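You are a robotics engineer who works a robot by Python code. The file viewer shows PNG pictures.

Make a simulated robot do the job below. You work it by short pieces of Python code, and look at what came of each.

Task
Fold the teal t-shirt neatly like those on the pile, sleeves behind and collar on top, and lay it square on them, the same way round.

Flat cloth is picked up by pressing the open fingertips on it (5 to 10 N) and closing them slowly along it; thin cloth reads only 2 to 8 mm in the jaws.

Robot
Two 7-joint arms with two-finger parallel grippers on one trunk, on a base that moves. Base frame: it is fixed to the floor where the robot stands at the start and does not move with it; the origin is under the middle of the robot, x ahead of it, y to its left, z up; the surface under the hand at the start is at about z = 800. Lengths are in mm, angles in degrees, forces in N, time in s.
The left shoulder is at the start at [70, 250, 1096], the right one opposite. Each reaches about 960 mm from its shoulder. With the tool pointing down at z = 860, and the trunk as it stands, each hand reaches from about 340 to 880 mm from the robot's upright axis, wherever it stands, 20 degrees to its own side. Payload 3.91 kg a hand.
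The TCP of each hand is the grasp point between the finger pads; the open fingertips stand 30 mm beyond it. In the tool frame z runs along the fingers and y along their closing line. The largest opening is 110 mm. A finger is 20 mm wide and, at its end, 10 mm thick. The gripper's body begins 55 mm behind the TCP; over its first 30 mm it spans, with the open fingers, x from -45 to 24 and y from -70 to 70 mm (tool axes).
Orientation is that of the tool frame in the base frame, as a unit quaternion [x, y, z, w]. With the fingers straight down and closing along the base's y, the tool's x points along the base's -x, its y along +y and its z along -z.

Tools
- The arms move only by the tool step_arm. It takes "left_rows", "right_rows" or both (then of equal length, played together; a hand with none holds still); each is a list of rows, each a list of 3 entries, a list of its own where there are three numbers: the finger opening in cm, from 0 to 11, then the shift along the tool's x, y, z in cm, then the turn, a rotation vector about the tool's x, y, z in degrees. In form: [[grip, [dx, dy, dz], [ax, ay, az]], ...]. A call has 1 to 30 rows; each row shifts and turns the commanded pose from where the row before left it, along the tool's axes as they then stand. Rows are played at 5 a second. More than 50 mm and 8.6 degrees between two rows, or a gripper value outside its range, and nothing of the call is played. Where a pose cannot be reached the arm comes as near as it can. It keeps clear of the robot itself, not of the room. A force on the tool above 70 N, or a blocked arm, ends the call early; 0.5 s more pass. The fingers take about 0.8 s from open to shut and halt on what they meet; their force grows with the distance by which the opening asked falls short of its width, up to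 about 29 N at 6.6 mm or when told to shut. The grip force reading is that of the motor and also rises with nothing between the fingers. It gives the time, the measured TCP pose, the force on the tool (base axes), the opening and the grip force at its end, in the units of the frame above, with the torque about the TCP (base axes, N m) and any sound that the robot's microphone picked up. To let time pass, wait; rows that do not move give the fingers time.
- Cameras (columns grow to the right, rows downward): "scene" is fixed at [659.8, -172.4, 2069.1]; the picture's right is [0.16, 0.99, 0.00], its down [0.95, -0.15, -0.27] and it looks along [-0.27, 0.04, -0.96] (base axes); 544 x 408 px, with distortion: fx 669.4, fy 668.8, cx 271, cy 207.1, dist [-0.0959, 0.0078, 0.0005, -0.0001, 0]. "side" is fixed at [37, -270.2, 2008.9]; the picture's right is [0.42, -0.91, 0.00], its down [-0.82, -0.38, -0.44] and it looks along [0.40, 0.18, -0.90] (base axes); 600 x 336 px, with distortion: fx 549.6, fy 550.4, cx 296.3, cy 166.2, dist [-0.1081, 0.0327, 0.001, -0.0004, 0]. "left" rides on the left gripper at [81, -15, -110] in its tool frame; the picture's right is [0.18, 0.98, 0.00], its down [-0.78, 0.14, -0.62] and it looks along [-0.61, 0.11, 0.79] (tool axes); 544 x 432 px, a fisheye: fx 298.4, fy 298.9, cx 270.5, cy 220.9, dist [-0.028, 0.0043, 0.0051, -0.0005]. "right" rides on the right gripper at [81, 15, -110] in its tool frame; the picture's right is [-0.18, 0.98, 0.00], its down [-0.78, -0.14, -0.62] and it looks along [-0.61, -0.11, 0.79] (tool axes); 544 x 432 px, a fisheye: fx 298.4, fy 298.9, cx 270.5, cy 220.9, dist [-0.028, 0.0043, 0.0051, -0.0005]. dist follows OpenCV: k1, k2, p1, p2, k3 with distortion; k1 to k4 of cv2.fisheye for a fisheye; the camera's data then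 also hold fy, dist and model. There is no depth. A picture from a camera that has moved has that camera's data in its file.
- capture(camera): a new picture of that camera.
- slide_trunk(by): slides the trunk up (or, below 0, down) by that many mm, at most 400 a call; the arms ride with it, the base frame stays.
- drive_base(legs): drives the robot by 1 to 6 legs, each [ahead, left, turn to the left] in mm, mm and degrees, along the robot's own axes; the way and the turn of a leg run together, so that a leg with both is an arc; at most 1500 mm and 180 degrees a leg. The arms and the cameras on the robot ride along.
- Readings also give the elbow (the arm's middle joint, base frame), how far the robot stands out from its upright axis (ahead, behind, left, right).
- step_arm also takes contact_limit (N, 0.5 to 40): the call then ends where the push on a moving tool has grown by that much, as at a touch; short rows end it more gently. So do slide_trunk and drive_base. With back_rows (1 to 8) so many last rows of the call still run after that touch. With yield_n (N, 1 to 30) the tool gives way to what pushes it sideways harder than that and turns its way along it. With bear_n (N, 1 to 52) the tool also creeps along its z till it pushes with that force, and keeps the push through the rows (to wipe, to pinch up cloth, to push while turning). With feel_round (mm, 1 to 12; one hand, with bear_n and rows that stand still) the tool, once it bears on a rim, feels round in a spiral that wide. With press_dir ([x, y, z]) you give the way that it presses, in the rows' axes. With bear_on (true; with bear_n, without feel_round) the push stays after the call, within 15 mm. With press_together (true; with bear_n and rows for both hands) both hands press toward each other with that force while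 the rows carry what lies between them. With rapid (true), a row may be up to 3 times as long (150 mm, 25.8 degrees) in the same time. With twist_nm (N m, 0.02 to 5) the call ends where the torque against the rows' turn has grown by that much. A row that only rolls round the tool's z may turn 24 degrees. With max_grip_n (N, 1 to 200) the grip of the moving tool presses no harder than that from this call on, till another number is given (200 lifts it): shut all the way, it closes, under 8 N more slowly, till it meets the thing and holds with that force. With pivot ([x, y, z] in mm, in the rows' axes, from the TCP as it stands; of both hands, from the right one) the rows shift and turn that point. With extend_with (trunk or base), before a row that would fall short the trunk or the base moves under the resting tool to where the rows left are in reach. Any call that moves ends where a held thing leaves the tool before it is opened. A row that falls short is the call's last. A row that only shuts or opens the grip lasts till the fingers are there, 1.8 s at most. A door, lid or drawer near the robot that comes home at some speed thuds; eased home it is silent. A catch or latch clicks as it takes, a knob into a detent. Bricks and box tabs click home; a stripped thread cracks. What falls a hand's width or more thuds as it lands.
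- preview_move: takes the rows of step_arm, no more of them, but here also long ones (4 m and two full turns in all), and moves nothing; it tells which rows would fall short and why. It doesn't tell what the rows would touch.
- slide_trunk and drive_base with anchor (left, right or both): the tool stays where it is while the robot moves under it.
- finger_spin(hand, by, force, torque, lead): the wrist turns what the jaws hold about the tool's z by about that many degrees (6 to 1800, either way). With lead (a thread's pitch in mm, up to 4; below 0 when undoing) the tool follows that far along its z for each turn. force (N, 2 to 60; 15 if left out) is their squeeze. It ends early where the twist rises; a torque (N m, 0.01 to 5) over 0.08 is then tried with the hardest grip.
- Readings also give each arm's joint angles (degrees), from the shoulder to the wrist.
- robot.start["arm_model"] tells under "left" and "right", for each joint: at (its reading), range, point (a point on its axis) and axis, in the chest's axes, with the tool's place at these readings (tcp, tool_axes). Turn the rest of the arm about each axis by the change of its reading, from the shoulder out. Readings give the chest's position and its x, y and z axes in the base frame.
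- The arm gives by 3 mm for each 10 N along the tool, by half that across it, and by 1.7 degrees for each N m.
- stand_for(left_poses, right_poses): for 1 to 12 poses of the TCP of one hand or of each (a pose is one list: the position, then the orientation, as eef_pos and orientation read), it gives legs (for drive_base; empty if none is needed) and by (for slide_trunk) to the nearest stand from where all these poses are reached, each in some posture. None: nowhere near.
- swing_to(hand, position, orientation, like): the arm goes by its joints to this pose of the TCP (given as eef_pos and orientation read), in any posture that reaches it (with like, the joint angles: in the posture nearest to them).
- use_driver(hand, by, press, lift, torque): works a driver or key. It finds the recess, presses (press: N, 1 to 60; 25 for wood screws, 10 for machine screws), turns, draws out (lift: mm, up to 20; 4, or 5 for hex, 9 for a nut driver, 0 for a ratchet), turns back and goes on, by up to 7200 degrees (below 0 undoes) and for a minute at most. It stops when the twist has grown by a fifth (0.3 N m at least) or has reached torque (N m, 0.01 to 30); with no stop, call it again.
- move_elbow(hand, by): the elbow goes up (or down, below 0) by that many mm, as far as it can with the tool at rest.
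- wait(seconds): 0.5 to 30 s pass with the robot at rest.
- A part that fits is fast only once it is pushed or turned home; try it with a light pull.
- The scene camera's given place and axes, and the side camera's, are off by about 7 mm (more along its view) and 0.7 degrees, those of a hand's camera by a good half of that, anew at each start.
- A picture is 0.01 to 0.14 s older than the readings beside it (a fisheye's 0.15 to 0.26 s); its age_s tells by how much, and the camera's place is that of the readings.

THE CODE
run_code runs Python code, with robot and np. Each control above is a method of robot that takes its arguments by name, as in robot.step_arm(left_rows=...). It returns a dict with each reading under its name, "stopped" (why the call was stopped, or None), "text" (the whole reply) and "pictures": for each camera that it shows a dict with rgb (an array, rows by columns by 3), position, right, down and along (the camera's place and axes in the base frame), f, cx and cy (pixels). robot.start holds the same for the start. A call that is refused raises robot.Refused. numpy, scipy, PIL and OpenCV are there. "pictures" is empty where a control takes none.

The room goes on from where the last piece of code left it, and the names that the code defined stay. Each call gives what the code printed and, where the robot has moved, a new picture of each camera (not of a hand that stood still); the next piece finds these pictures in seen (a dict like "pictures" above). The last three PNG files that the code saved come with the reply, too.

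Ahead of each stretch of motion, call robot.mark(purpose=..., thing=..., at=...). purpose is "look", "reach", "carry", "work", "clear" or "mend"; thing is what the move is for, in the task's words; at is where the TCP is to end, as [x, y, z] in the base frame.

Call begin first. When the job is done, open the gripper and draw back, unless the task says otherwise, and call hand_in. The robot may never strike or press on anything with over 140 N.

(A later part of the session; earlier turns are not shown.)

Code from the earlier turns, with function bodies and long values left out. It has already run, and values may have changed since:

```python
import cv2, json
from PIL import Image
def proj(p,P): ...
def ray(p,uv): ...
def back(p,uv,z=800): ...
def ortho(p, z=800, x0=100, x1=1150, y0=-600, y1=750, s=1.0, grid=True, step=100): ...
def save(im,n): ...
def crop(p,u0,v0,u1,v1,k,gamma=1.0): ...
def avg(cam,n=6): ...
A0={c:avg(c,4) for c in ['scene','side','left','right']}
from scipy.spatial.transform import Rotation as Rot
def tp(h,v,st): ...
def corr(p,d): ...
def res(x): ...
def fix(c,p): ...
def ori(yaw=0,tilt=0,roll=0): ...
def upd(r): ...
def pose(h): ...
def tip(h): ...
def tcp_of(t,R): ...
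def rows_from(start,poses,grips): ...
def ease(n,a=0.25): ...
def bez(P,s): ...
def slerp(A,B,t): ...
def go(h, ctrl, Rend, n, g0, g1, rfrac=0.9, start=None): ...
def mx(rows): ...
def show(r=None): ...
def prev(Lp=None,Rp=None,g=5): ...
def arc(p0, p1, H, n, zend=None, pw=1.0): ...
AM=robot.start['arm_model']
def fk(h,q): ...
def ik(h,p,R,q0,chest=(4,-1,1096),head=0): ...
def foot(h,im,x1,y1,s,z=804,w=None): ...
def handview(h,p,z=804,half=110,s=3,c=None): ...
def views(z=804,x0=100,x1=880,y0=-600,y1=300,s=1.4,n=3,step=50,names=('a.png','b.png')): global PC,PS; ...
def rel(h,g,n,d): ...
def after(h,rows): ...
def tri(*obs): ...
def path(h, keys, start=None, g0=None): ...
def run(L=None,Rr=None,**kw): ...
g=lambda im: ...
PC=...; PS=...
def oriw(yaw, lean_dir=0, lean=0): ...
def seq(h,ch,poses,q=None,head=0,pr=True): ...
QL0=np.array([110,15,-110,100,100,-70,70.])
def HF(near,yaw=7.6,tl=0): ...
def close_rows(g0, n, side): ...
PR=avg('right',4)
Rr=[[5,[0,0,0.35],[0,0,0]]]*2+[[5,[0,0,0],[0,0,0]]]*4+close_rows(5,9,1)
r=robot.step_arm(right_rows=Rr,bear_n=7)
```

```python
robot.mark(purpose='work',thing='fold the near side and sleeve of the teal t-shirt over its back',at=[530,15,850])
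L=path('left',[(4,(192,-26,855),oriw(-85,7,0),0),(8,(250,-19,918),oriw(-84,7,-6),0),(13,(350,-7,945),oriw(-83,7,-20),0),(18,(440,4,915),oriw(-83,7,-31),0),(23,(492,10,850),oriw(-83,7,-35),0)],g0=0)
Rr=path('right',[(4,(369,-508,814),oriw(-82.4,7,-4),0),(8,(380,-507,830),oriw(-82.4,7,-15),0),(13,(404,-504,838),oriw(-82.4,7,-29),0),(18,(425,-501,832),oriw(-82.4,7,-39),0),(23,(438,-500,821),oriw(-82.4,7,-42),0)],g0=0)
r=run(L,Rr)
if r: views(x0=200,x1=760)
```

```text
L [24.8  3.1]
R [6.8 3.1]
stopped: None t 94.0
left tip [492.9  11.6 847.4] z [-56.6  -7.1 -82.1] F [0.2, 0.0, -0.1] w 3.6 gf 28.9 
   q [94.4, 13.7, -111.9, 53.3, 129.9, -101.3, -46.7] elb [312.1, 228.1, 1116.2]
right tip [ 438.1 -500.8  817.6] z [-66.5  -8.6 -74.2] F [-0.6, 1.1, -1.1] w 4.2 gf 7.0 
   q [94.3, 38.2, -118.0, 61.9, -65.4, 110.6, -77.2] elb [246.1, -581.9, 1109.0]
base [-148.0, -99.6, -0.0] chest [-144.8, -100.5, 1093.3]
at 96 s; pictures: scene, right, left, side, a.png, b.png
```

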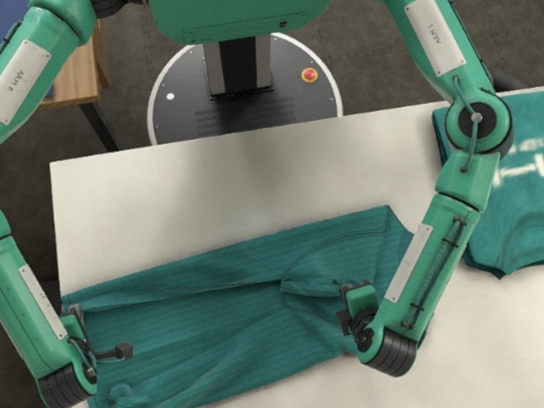

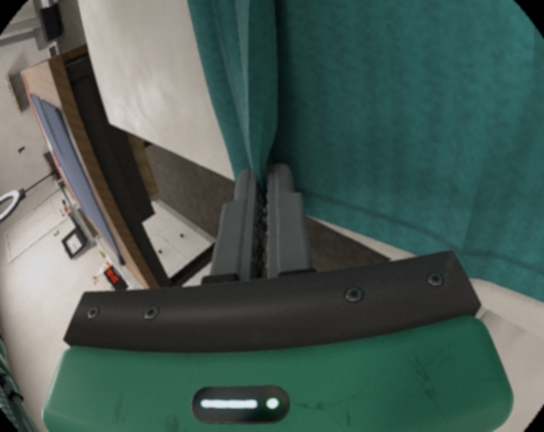

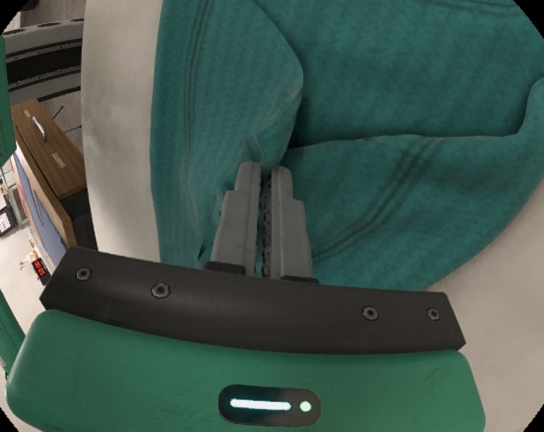

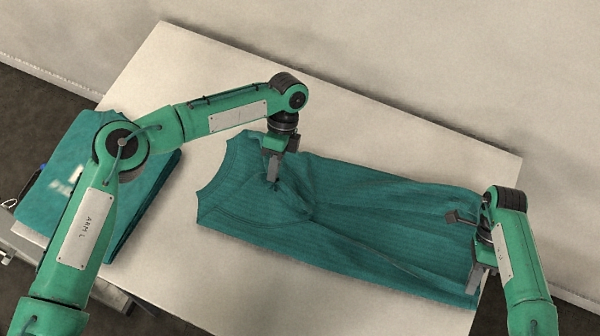

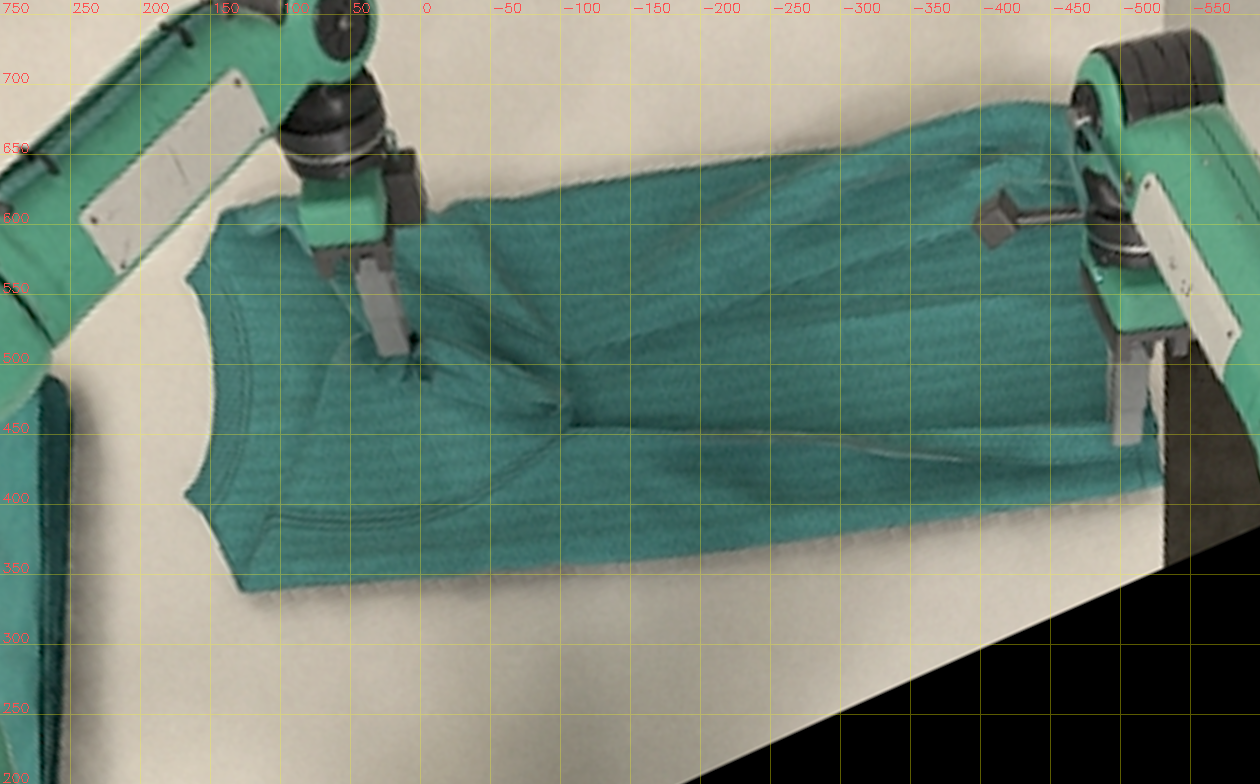

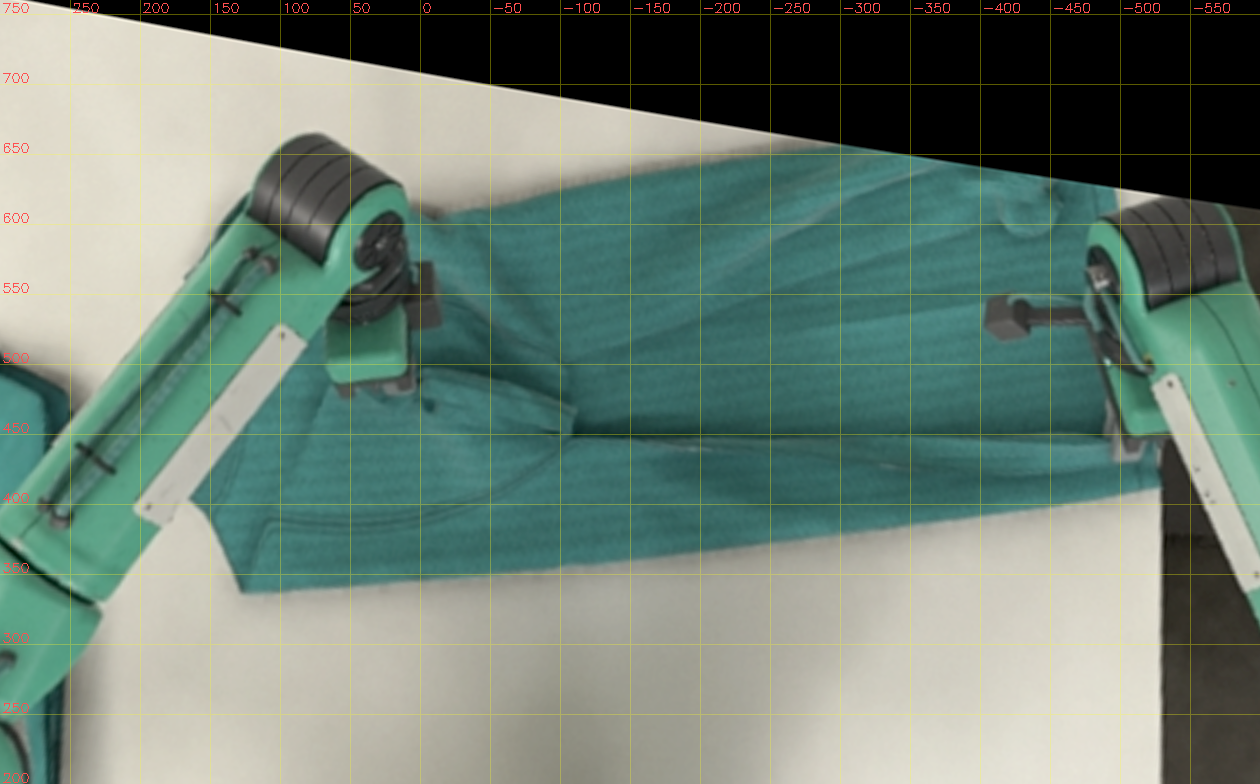

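```python
RL=oriw(-83,7,-35);RR=oriw(-82.4,7,-42)
def off(t,R,y=0,z=0): return np.array(t,float)+R.apply([0,y,z])
a=(504,12,830);b=(448,-499,817)
L=path('left',[(4,a,RL,0),(8,off(a,RL,-8),RL,2.6),(12,off(a,RL,-12,-40),RL,3),(17,(520,-5,940),oriw(-70,7,-10),3.6)],g0=0)
Rr=path('right',[(4,b,RR,0),(8,off(b,RR,-10),RR,2.6),(12,off(b,RR,-16,-36),RR,3),(17,(465,-500,915),oriw(-68,7,-17),3.6)],g0=0)
robot.mark(purpose='clear',thing='near side of the teal t-shirt',at=[525,-5,970])
r=run(L,Rr)
if r: views(x0=200,x1=760)
```

```text
L [20.8  8.4]
R [17.8  8.6]
stopped: None t 100.0
left tip [520.5  -5.2 940.6] z [-17.8  -2.6 -98.4] F [0.2, -0.1, 0.4] w 36.1 gf 0.0 
   q [109.0, 17.5, -113.5, 69.6, 121.6, -86.6, -24.6] elb [287.8, 254.0, 1211.9]
right tip [ 465.9 -499.6  915.2] z [-29.5  -3.  -95.5] F [-0.1, 0.6, -0.5] w 35.8 gf 0.1 
   q [106.9, 49.0, -112.0, 78.4, -71.5, 99.4, -85.5] elb [187.1, -639.1, 1167.1]
base [-148.0, -99.6, -0.0] chest [-145.0, -100.6, 1093.4]
at 100 s; pictures: scene, right, left, side, a.png, b.png
```

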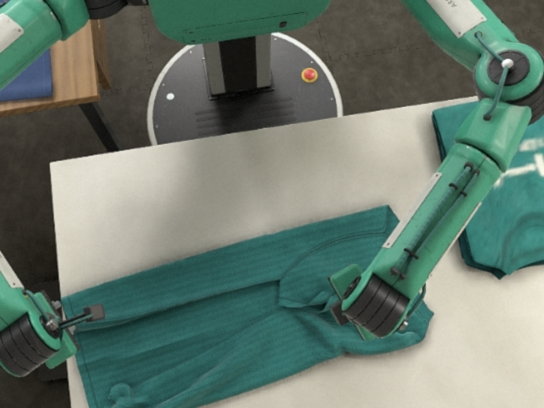

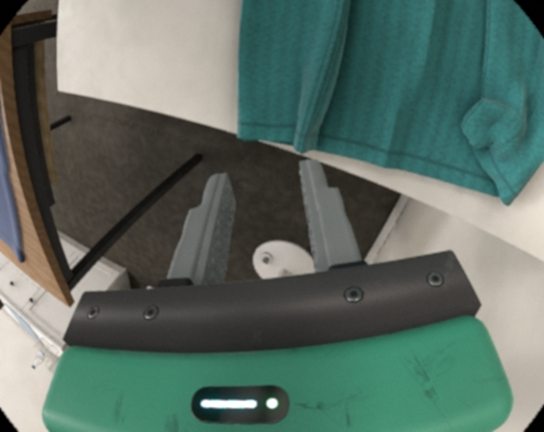

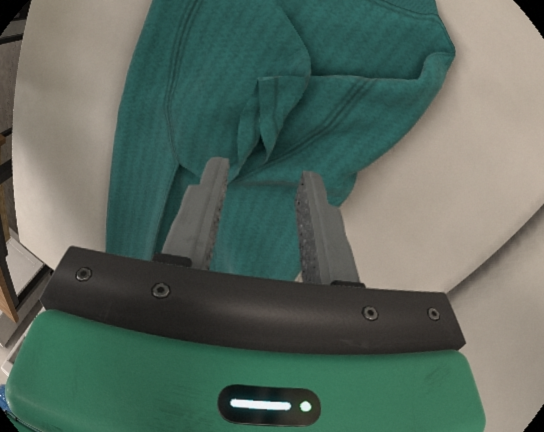

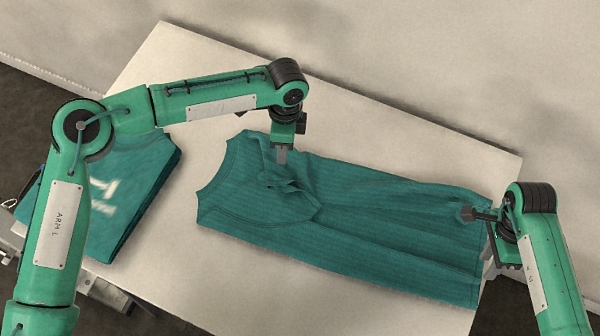

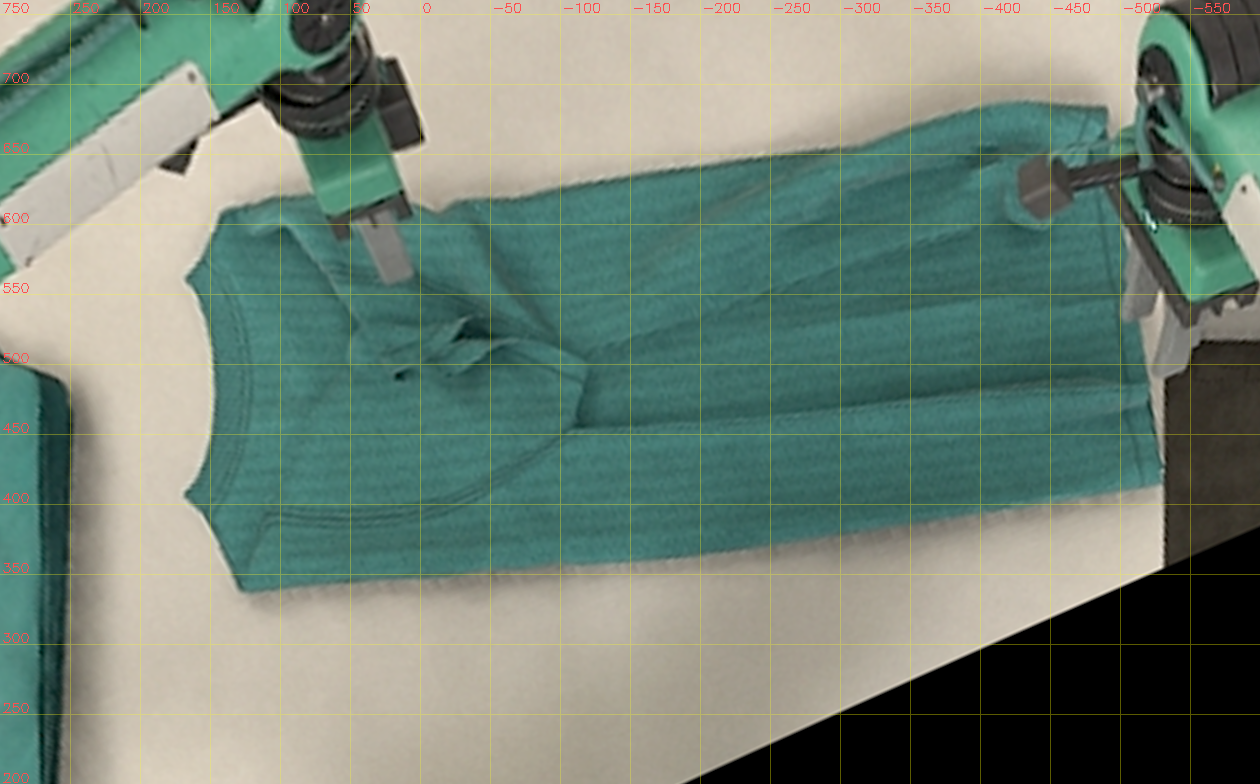

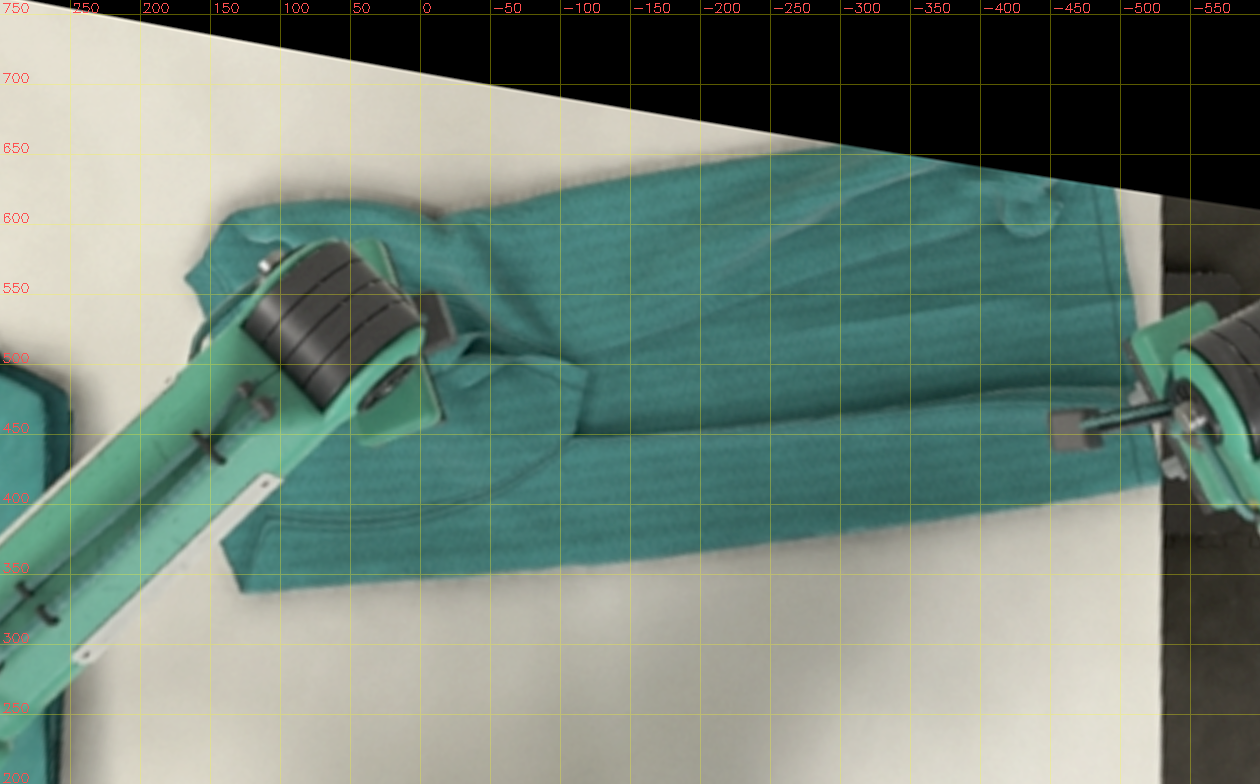

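```python
save(crop(PS,0,150,220,336,6,0.6),'a.png')
save(np.hstack([crop(PC,0,0,200,200,3,0.6),crop(PC,344,0,544,200,3,0.6)]),'b.png')
PL=avg('left',3);PR=avg('right',3)
print('column foot front',back(PC,[(210,97),(272,88)],300),back(PC,[(210,97),(272,88)],250))
print('base rim',back(PC,[(147,120),(343,105),(245,25)],250),back(PC,[(147,120),(343,105)],300))
print('bench corner',[back(PC,[(98,97)],z)[0] for z in (400,450,600,700)])
print('bench leg foot',back(PC,[(116,152)],0), back(PR,[(200,157)],0), back(PR,[(70,118)],0))
```

```text
column foot front [[-194.8 -193.3  300. ]
 [-193.4  -11.2  300. ]] [[-219.  -194.   250. ]
 [-217.4   -6.8  250. ]]
base rim [[-176.7 -388.1  250. ]
 [-128.2  192.1  250. ]
 [-443.9  -53.1  250. ]] [[-153.7 -382.1  300. ]
 [-106.5  182.2  300. ]]
bench corner [array([-199.3, -496. ,  400. ]), array([-173.6, -486.2,  450. ]), array([ -96.5, -456.8,  600. ]), array([ -45.1, -437.2,  700. ])]
bench leg foot [[-194.7 -533.1    0. ]] [[  -34.9 -1066.2     0. ]] [[ -957.3 -1061.4     0. ]]
at 100 s; pictures: a.png, b.png
```

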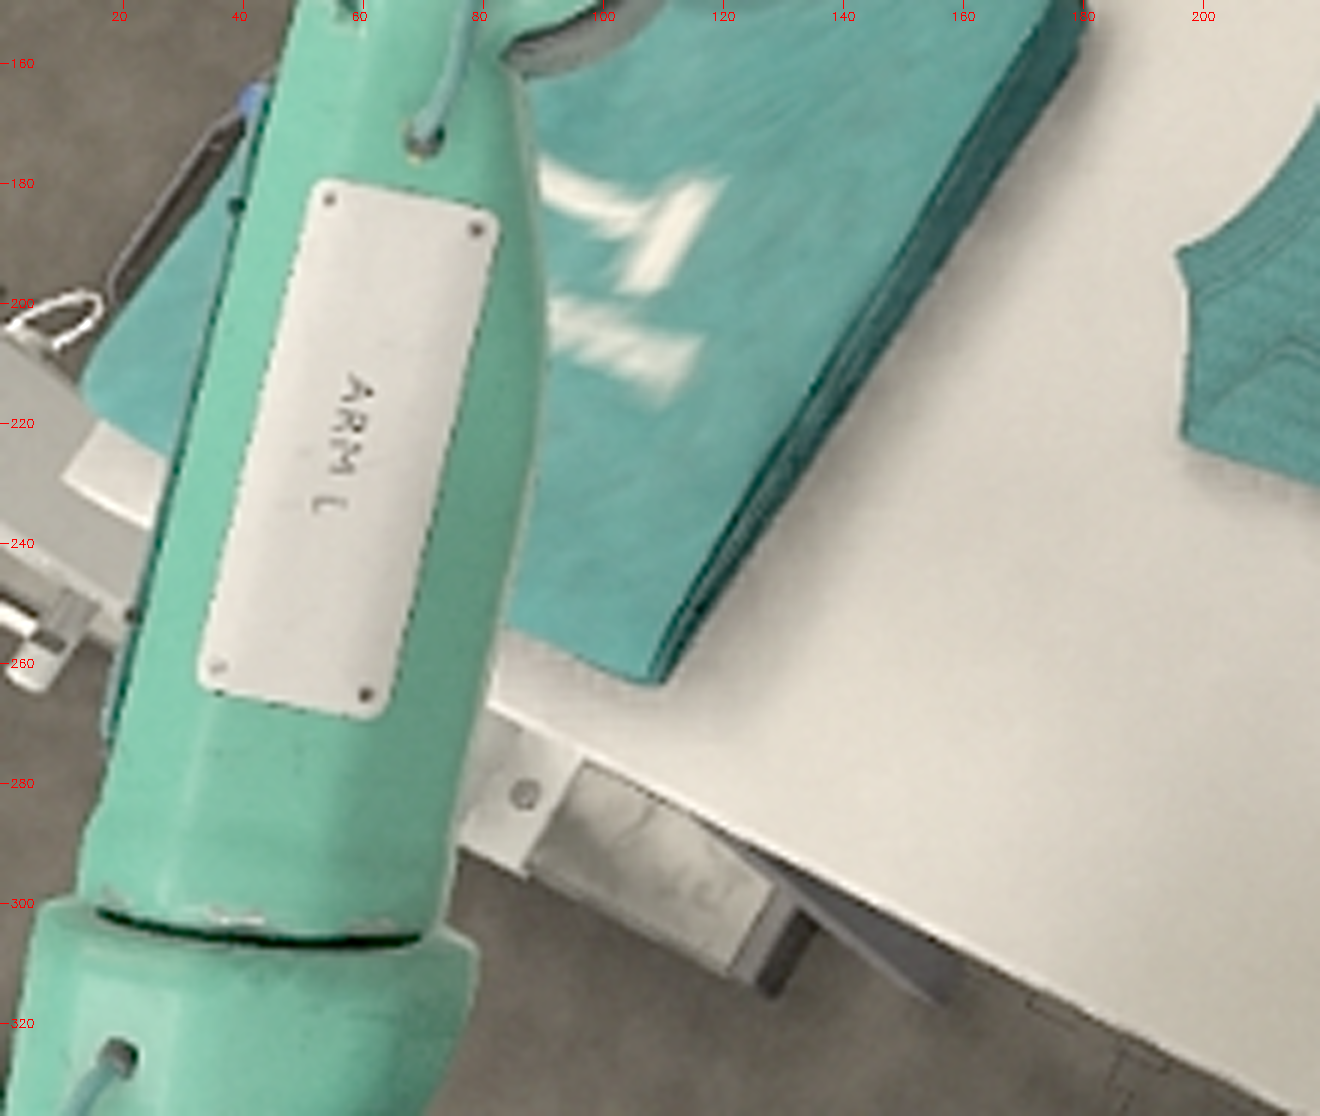

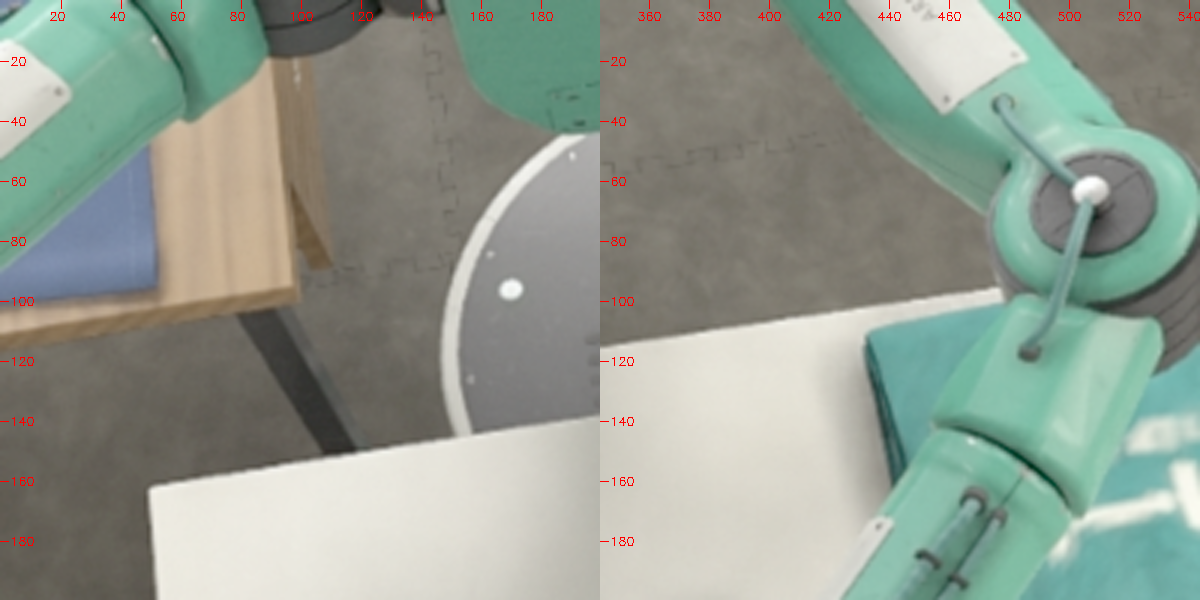

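```python
import os
print(os.listdir('.'))
for n,uv in {'rail end':(130,312),'rail end2':(135,302),'leg foot':(156,316),'leg top':(118,288),'rail mid':(87,295),'rail left':(5,263),'rail far':(0,207)}.items():
    print(n,[back(PS,[uv],z)[0] for z in (0,200,400,600)])
P0=fix('scene',A0['scene'])
for n,uv in {'dark a':(490,80),'dark b':(503,90),'dark c':(510,84)}.items():
    print(n,[back(P0,[uv],z)[0] for z in (0,200,400,600)])
save(crop(P0,460,40,544,120,10,0.5),'a.png')
```

```text
['now.json', '.link', 'o_scene.png', '.new', 'a.png', '.mark', 'o_left.png', 'c.png', '.shown', 'printed.txt', 'pics', 'o_side.png', 'b.png']
rail end [array([131.1, 446.5,   0. ]), array([121.5, 375.4, 200. ]), array([111.9, 304.2, 400. ]), array([102.4, 233. , 600. ])]
rail end2 [array([170.7, 448.9,   0. ]), array([157.2, 377.5, 200. ]), array([143.7, 306.1, 400. ]), array([130.2, 234.7, 600. ])]
leg foot [array([160.1, 352.1,   0. ]), array([147.7, 290.3, 200. ]), array([135.2, 228.5, 400. ]), array([122.8, 166.7, 600. ])]
leg top [array([187.8, 534.6,   0. ]), array([172.6, 454.7, 200. ]), array([157.4, 374.8, 400. ]), array([142.2, 294.9, 600. ])]
rail mid [array([114.3, 626.9,   0. ]), array([106.4, 537.9, 200. ]), array([ 98.5, 448.8, 400. ]), array([ 90.6, 359.7, 600. ])]
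rail left [array([ 76.3, 990.9,   0. ]), array([ 72.2, 865.7, 200. ]), array([ 68.1, 740.5, 400. ]), array([ 63.9, 615.3, 600. ])]
rail far [array([ 256.1, 1155.5,    0. ]), array([ 234.1, 1013.9,  200. ]), array([212.2, 872.4, 400. ]), array([190.2, 730.8, 600. ])]
dark a [array([-248.6,  766.1,    0. ]), array([-160.9,  675.9,  200. ]), array([-73.2, 585.7, 400. ]), array([ 14.5, 495.5, 600. ])]
dark b [array([-204.6,  801.3,    0. ]), array([-121.1,  707.7,  200. ]), array([-37.7, 614.1, 400. ]), array([ 45.8, 520.5, 600. ])]
dark c [array([-223.1,  832.3,    0. ]), array([-137.8,  735.7,  200. ]), array([-52.6, 639.1, 400. ]), array([ 32.7, 542.5, 600. ])]
at 100 s; pictures: a.png
```

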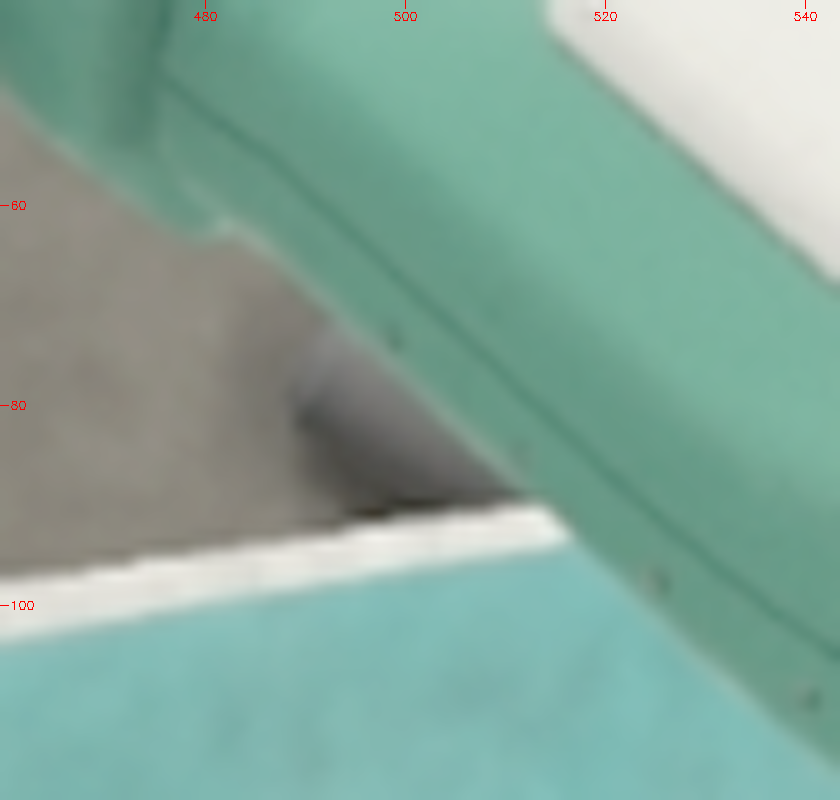

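```python
fs=sorted(os.listdir('pics'));print(len(fs),fs[:12],fs[-12:])
```

```text
756 ['000_left.json', '000_left.png', '000_right.json', '000_right.png', '000_scene.json', '000_scene.png', '000_side.json', '000_side.png', '001_left.json', '001_left.png', '001_right.json', '001_right.png'] ['324_left.json', '324_left.png', '325_left.json', '325_left.png', '326_left.json', '326_left.png', '327_right.json', '327_right.png', '328_right.json', '328_right.png', '329_right.json', '329_right.png']
at 100 s; pictures: none, as the robot has not moved
```

```python
def load(n):
    p=json.load(open('pics/'+n+'.json'));p={k:(np.array(v) if isinstance(v,list) else v) for k,v in p.items()}
    p['rgb']=np.array(Image.open('pics/'+n+'.png').convert('RGB'));return p
last=None;LL=[]
for f in fs:
    if f.endswith('_left.json'):
        p=load(f[:-5])
        if last is None or np.linalg.norm(p['position']-last)>3: LL.append(f[:-5]);print(f,p['position'],p['along']*100);last=p['position']
```

```text
000_left.json [ 555.3   56.2 1224.4] [ 61.2  11.  -78.3]
023_left.json [673.3 -13.5 925.7] [ 85.5  11.1 -50.6]
025_left.json [680.8 -13.3 907.4] [ 85.6  11.1 -50.5]
041_left.json [ 433.9  -14.  1021.9] [ 95.2  11.4 -28.5]
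050_left.json [319.8 -10.7 838.8] [98.6 10.6 13.1]
071_left.json [450.8  -8.6 923.7] [97.9 11.2 17. ]
080_left.json [558.2 -10.9 906.9] [98.  11.  16.4]
089_left.json [364.3 -10.5 834.7] [98.  11.1 16.4]
109_left.json [338.8  -2.4 832. ] [97.9 11.1 17. ]
118_left.json [301.3  -9.4 986.4] [ 97.7  11.  -18.4]
149_left.json [260.8  16.7 994.2] [ 73.6  10.7 -66.9]
174_left.json [ 311.1 -147.1  988.3] [ 10.   60.8 -78.8]
193_left.json [ 289.4 -142.3  953.8] [ 18.   59.1 -78.7]
202_left.json [ 579.5  -94.6 1170.2] [ 53.4  31.4 -78.5]
211_left.json [ 667.6  -58.8 1030.3] [ 67.1  30.6 -67.5]
230_left.json [ 415.3 -109.2  974.8] [ 56.8  48.  -66.9]
239_left.json [379.3 -97.7 945.1] [ 56.5  48.2 -67. ]
248_left.json [ 391.8 -145.6  952.2] [ 30.3  62.4 -72. ]
257_left.json [ 344.2  -81.7 1054.2] [ 67.8  29.7 -67.2]
267_left.json [ 192.6 -181.6 1054.2] [ 68.   29.8 -67. ]
278_left.json [150.5  50.1 961.2] [ 15.5 -59.8 -78.7]
288_left.json [142.3  51.5 945.3] [ 15.7 -59.9 -78.5]
296_left.json [158.9  52.4 946.1] [ 15.2 -59.5 -79. ]
314_left.json [550.5 100.5 971.9] [-27.9 -64.6 -71.1]
323_left.json [ 505.    69.6 1084.5] [ 16.8 -55.2 -81.7]
at 100 s; pictures: none, as the robot has not moved
```

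```python
Pa=load('174_left');Pb=load('248_left');Pc=load('267_left')
save(np.hstack([crop(Pa,444,60,544,400,3,0.5),crop(Pb,444,92,544,432,3,0.5),crop(Pc,444,0,544,340,3,0.5)]),'a.png')
```

```text
at 100 s; pictures: a.png
```

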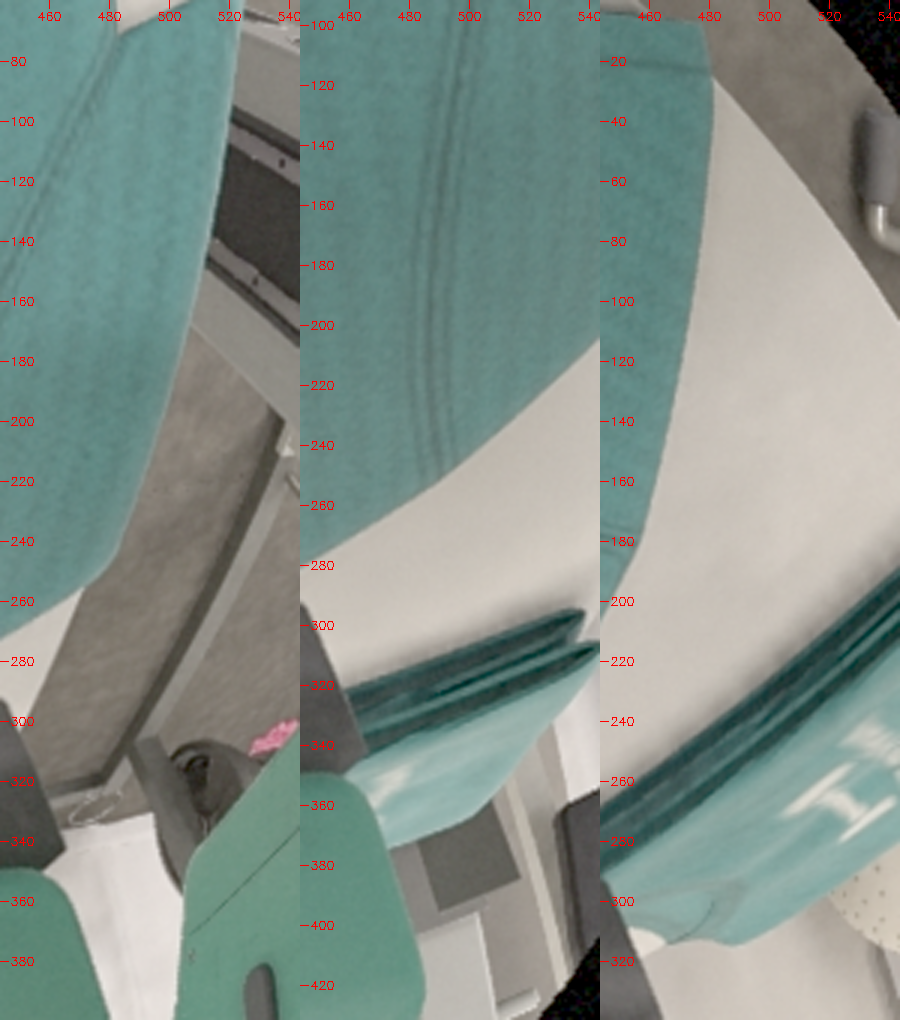

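```python
print(back(Pa,[(538,205),(480,320),(460,326),(510,315)],0))
print(back(Pc,[(535,40),(535,68),(543,80)],0))
def fl(p): return g(ortho(p,0,-900,700,-1100,1500,0.26,step=200))
ims=[fl(Pa),fl(Pc),fl(PS),fl(PC),fl(load('288_left')),fl(PR)]
save(np.vstack([np.hstack(ims[:2]),np.hstack(ims[2:4]),np.hstack(ims[4:])]),'a.png')
```

```text
[[-1097.8   755.5    -0. ]
 [-1090.8  1917.4     0. ]
 [ -882.4  1916.1     0. ]
 [-1503.2  2023.6     0. ]]
[[-258.1  790.1    0. ]
 [-170.5  893.8    0. ]
 [-171.5  985.6    0. ]]
at 100 s; pictures: a.png
```

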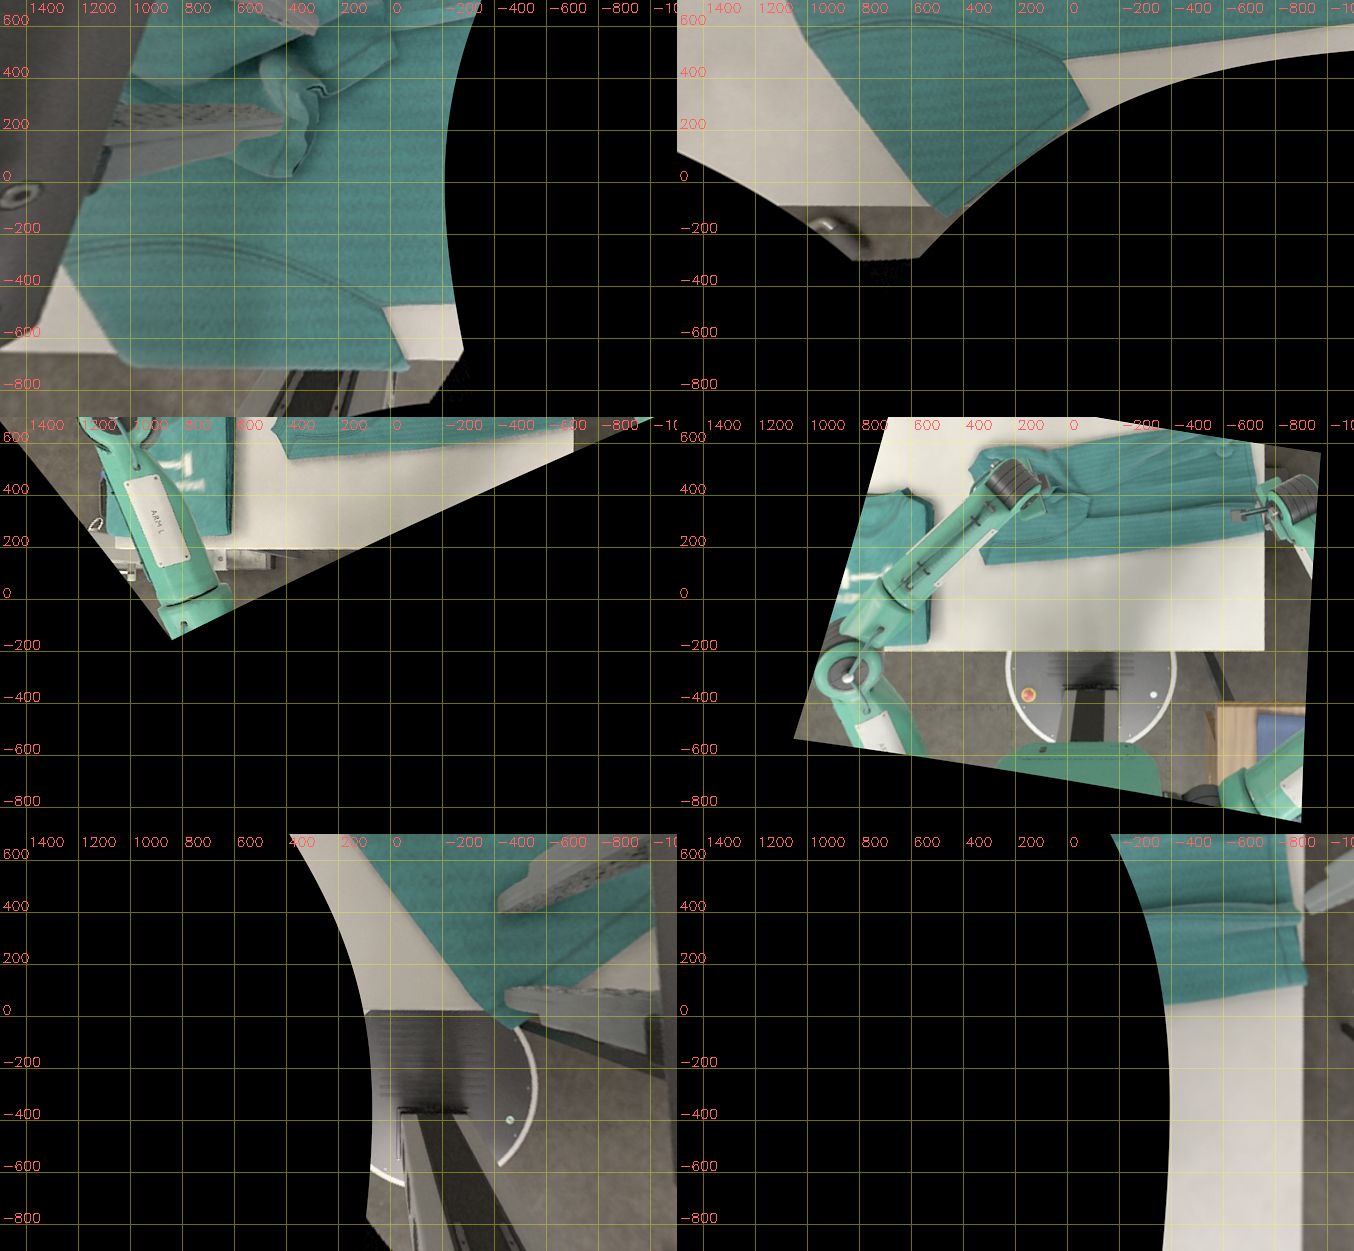

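```python
show()
def rod(a,th):
    K=np.array([[0,-a[2],a[1]],[a[2],0,-a[0]],[-a[1],a[0],0]]);return np.eye(3)+np.sin(th)*K+(1-np.cos(th))*K@K
MM={h:dict(P=np.array(AM[h]['point'],float),A=np.array([np.array(a)/np.linalg.norm(a) for a in AM[h]['axis']]),at=np.array(AM[h]['at']),rg=np.array(AM[h]['range']),tcp=np.array(AM[h]['tcp']),T=Rot.from_matrix(np.array(AM[h]['tool_axes']).T).as_matrix()) for h in('left','right')}
def fk2(h,q):
    m=MM[h];R=np.eye(3);t=np.zeros(3);P=[];A=[]
    for i in range(7):
        P.append(R@m['P'][i]+t);A.append(R@m['A'][i]);Ri=rod(m['A'][i],np.radians(q[i]-m['at'][i]))
        t=R@(m['P'][i]-Ri@m['P'][i])+t;R=R@Ri
    return R@m['tcp']+t,R@m['T'],np.array(P),np.array(A)
def ik(h,p,R,q0,chest=(4,-1,1096),head=0,mg=3):
    Rb=rod([0,0,1],np.radians(head));pl=Rb.T@(np.array(p,float)-chest);Rl=Rb.T@R.as_matrix()
    lo,hi=MM[h]['rg'][:,0]+mg,MM[h]['rg'][:,1]-mg;q=np.clip(np.array(q0,float),lo,hi)
    for it in range(80):
        a,b,P,A=fk2(h,q);e=np.r_[pl-a,Rot.from_matrix(Rl@b.T).as_rotvec()*200];err=np.linalg.norm(e)
        if err<0.3:break
        J=np.vstack([np.cross(A,a-P).T,A.T*200]);w=np.ones(7);e=e*min(1,60/err)
        for k in range(4):
            Jw=J*w;dq=np.degrees(Jw.T@np.linalg.solve(Jw@Jw.T+200*np.eye(6),e))
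            bad=((q>=hi-1e-6)&(dq>0))|((q<=lo+1e-6)&(dq<0))
            if not bad.any():break
            w[bad]=0
        q=np.clip(q+dq,lo,hi)
    return q,err,P@Rb.T+chest
U=np.array([0.991,0.131]);V=np.array([-0.131,0.991])
def HF(near,tl,lean,yaw=7.5):
    a=np.array((419,-470) if near else (645,-435),float)
    def o(l): return Rot.from_rotvec(np.r_[U,0]*np.radians(-l))*ori(yaw,tl)
    return [((*(a-22*V),803),o(0)),((*(a+120*V),960),o(0)),((*(a+272*V),1030),o(lean*.4)),((*(a+440*V),940),o(lean*.8)),((*(a+544*V),830),o(lean))]
print(HF(True,20,30)[-1][1].apply([0,0,1]))
def free(x,y): return min(np.hypot(x-160,y+340),np.hypot(x-160,y-352),np.hypot(x+40,y+480))>312
out=[]
for (x,y) in [(-60,-100),(-20,-75),(10,-50),(50,-20),(80,0)]:
  for hd in(-25,-15,-5,5):
    for tl in(15,35):
      for lf in(True,False):
        ch=np.array((x+3,y,1096))
        el=[round(o[1]) for o in seq('left',ch,HF(not lf,tl,25),QL0,hd,False)];er=[round(o[1]) for o in seq('right',ch,HF(lf,tl,25),np.array([115,60,-115,100,-80,70,-140.]),hd,False)]
        out.append((sum(el)+sum(er),x,y,hd,tl,lf,free(x,y),el,er))
for o in sorted(out)[:16]:print(o)
```

```text
left tip [520.5  -5.2 940.6] z [-17.8  -2.6 -98.4] F [0.2, -0.1, 0.4] w 36.1 gf 0.0 
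   q [109.0, 17.5, -113.5, 69.6, 121.6, -86.6, -24.6] elb [287.8, 254.0, 1211.9]
right tip [ 465.9 -499.6  915.2] z [-29.5  -3.  -95.5] F [-0.1, 0.6, -0.5] w 35.8 gf 0.1 
   q [106.9, 49.0, -112.0, 78.4, -71.5, 99.4, -85.5] elb [187.1, -639.1, 1167.1]
base [-148.0, -99.6, -0.0] chest [-145.0, -100.6, 1093.4]
[ 0.4 -0.4 -0.8]
(59, 50, -20, -25, 15, True, np.True_, [0, 0, 0, 0, 0], [0, 0, 0, 0, 59])
(60, -60, -100, -15, 35, True, np.True_, [10, 0, 0, 0, 0], [0, 0, 0, 0, 50])
(69, -20, -75, -25, 35, True, np.True_, [0, 0, 0, 0, 0], [0, 0, 0, 0, 69])
(73, 10, -50, -25, 15, True, np.True_, [0, 0, 0, 0, 0], [0, 0, 0, 0, 73])
(77, -20, -75, -15, 35, True, np.True_, [32, 0, 0, 0, 0], [0, 0, 0, 0, 45])
(78, 10, -50, -25, 35, True, np.True_, [0, 0, 0, 1, 15], [0, 0, 0, 0, 62])
(80, 10, -50, -15, 15, True, np.True_, [43, 0, 0, 0, 0], [0, 0, 0, 0, 37])
(80, 80, 0, -25, 15, True, np.True_, [5, 0, 0, 0, 22], [0, 0, 0, 0, 53])
(84, -20, -75, -15, 15, True, np.True_, [36, 0, 0, 0, 0], [0, 0, 0, 0, 48])
(86, -60, -100, -15, 15, True, np.True_, [24, 0, 0, 0, 0], [0, 0, 0, 0, 62])
(90, -20, -75, -25, 15, True, np.True_, [0, 0, 0, 0, 0], [0, 0, 0, 2, 88])
(97, -60, -100, -25, 35, True, np.True_, [0, 0, 0, 0, 0], [0, 0, 0, 11, 86])
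(131, -60, -100, -5, 15, True, np.True_, [116, 0, 0, 0, 0], [0, 0, 0, 0, 15])
(139, 50, -20, -25, 35, True, np.True_, [0, 0, 0, 20, 47], [0, 5, 9, 0, 58])
(145, -20, -75, -5, 15, True, np.True_, [138, 0, 0, 0, 0], [0, 0, 0, 0, 7])
(148, 80, 0, -15, 15, True, np.True_, [118, 0, 0, 0, 0], [0, 2, 3, 0, 25])
at 100 s; pictures: none, as the robot has not moved
```

```python
Pn=dict(PC);Pn['position']=PC['position']+np.array([146.5,100.7,0])
print('chest mark',tri((P0,(350,85)),(Pn,(283,24))))
robot.mark(purpose='reach',thing='hem of the teal t-shirt',at=[640,-457,833])
r=robot.drive_base(legs=[[172,120,-25]]);show(r)
views(x0=200,x1=760)
```

```text
chest mark (array([136.8,  74.8, 950. ]), 0.4)
stopped: None t 102.3
left tip [ 687.5 -221.5  941. ] z [-17.1   5.2 -98.4] F [-0.2, -0.1, 0.1] w 36.1 gf 0.1 
   q [109.0, 17.5, -113.5, 69.6, 121.7, -86.6, -24.6] elb [589.0, 111.8, 1211.8]
right tip [ 426.6 -644.8  915.7] z [-28.    9.7 -95.5] F [0.3, 0.5, -0.6] w 35.8 gf 0.1 
   q [106.9, 49.0, -112.0, 78.4, -71.5, 99.5, -85.4] elb [115.9, -652.1, 1167.0]
base [40.3, -18.2, -25.1] chest [45.3, -23.1, 1093.6]
at 102 s; pictures: scene, right, left, side, a.png, b.png
```

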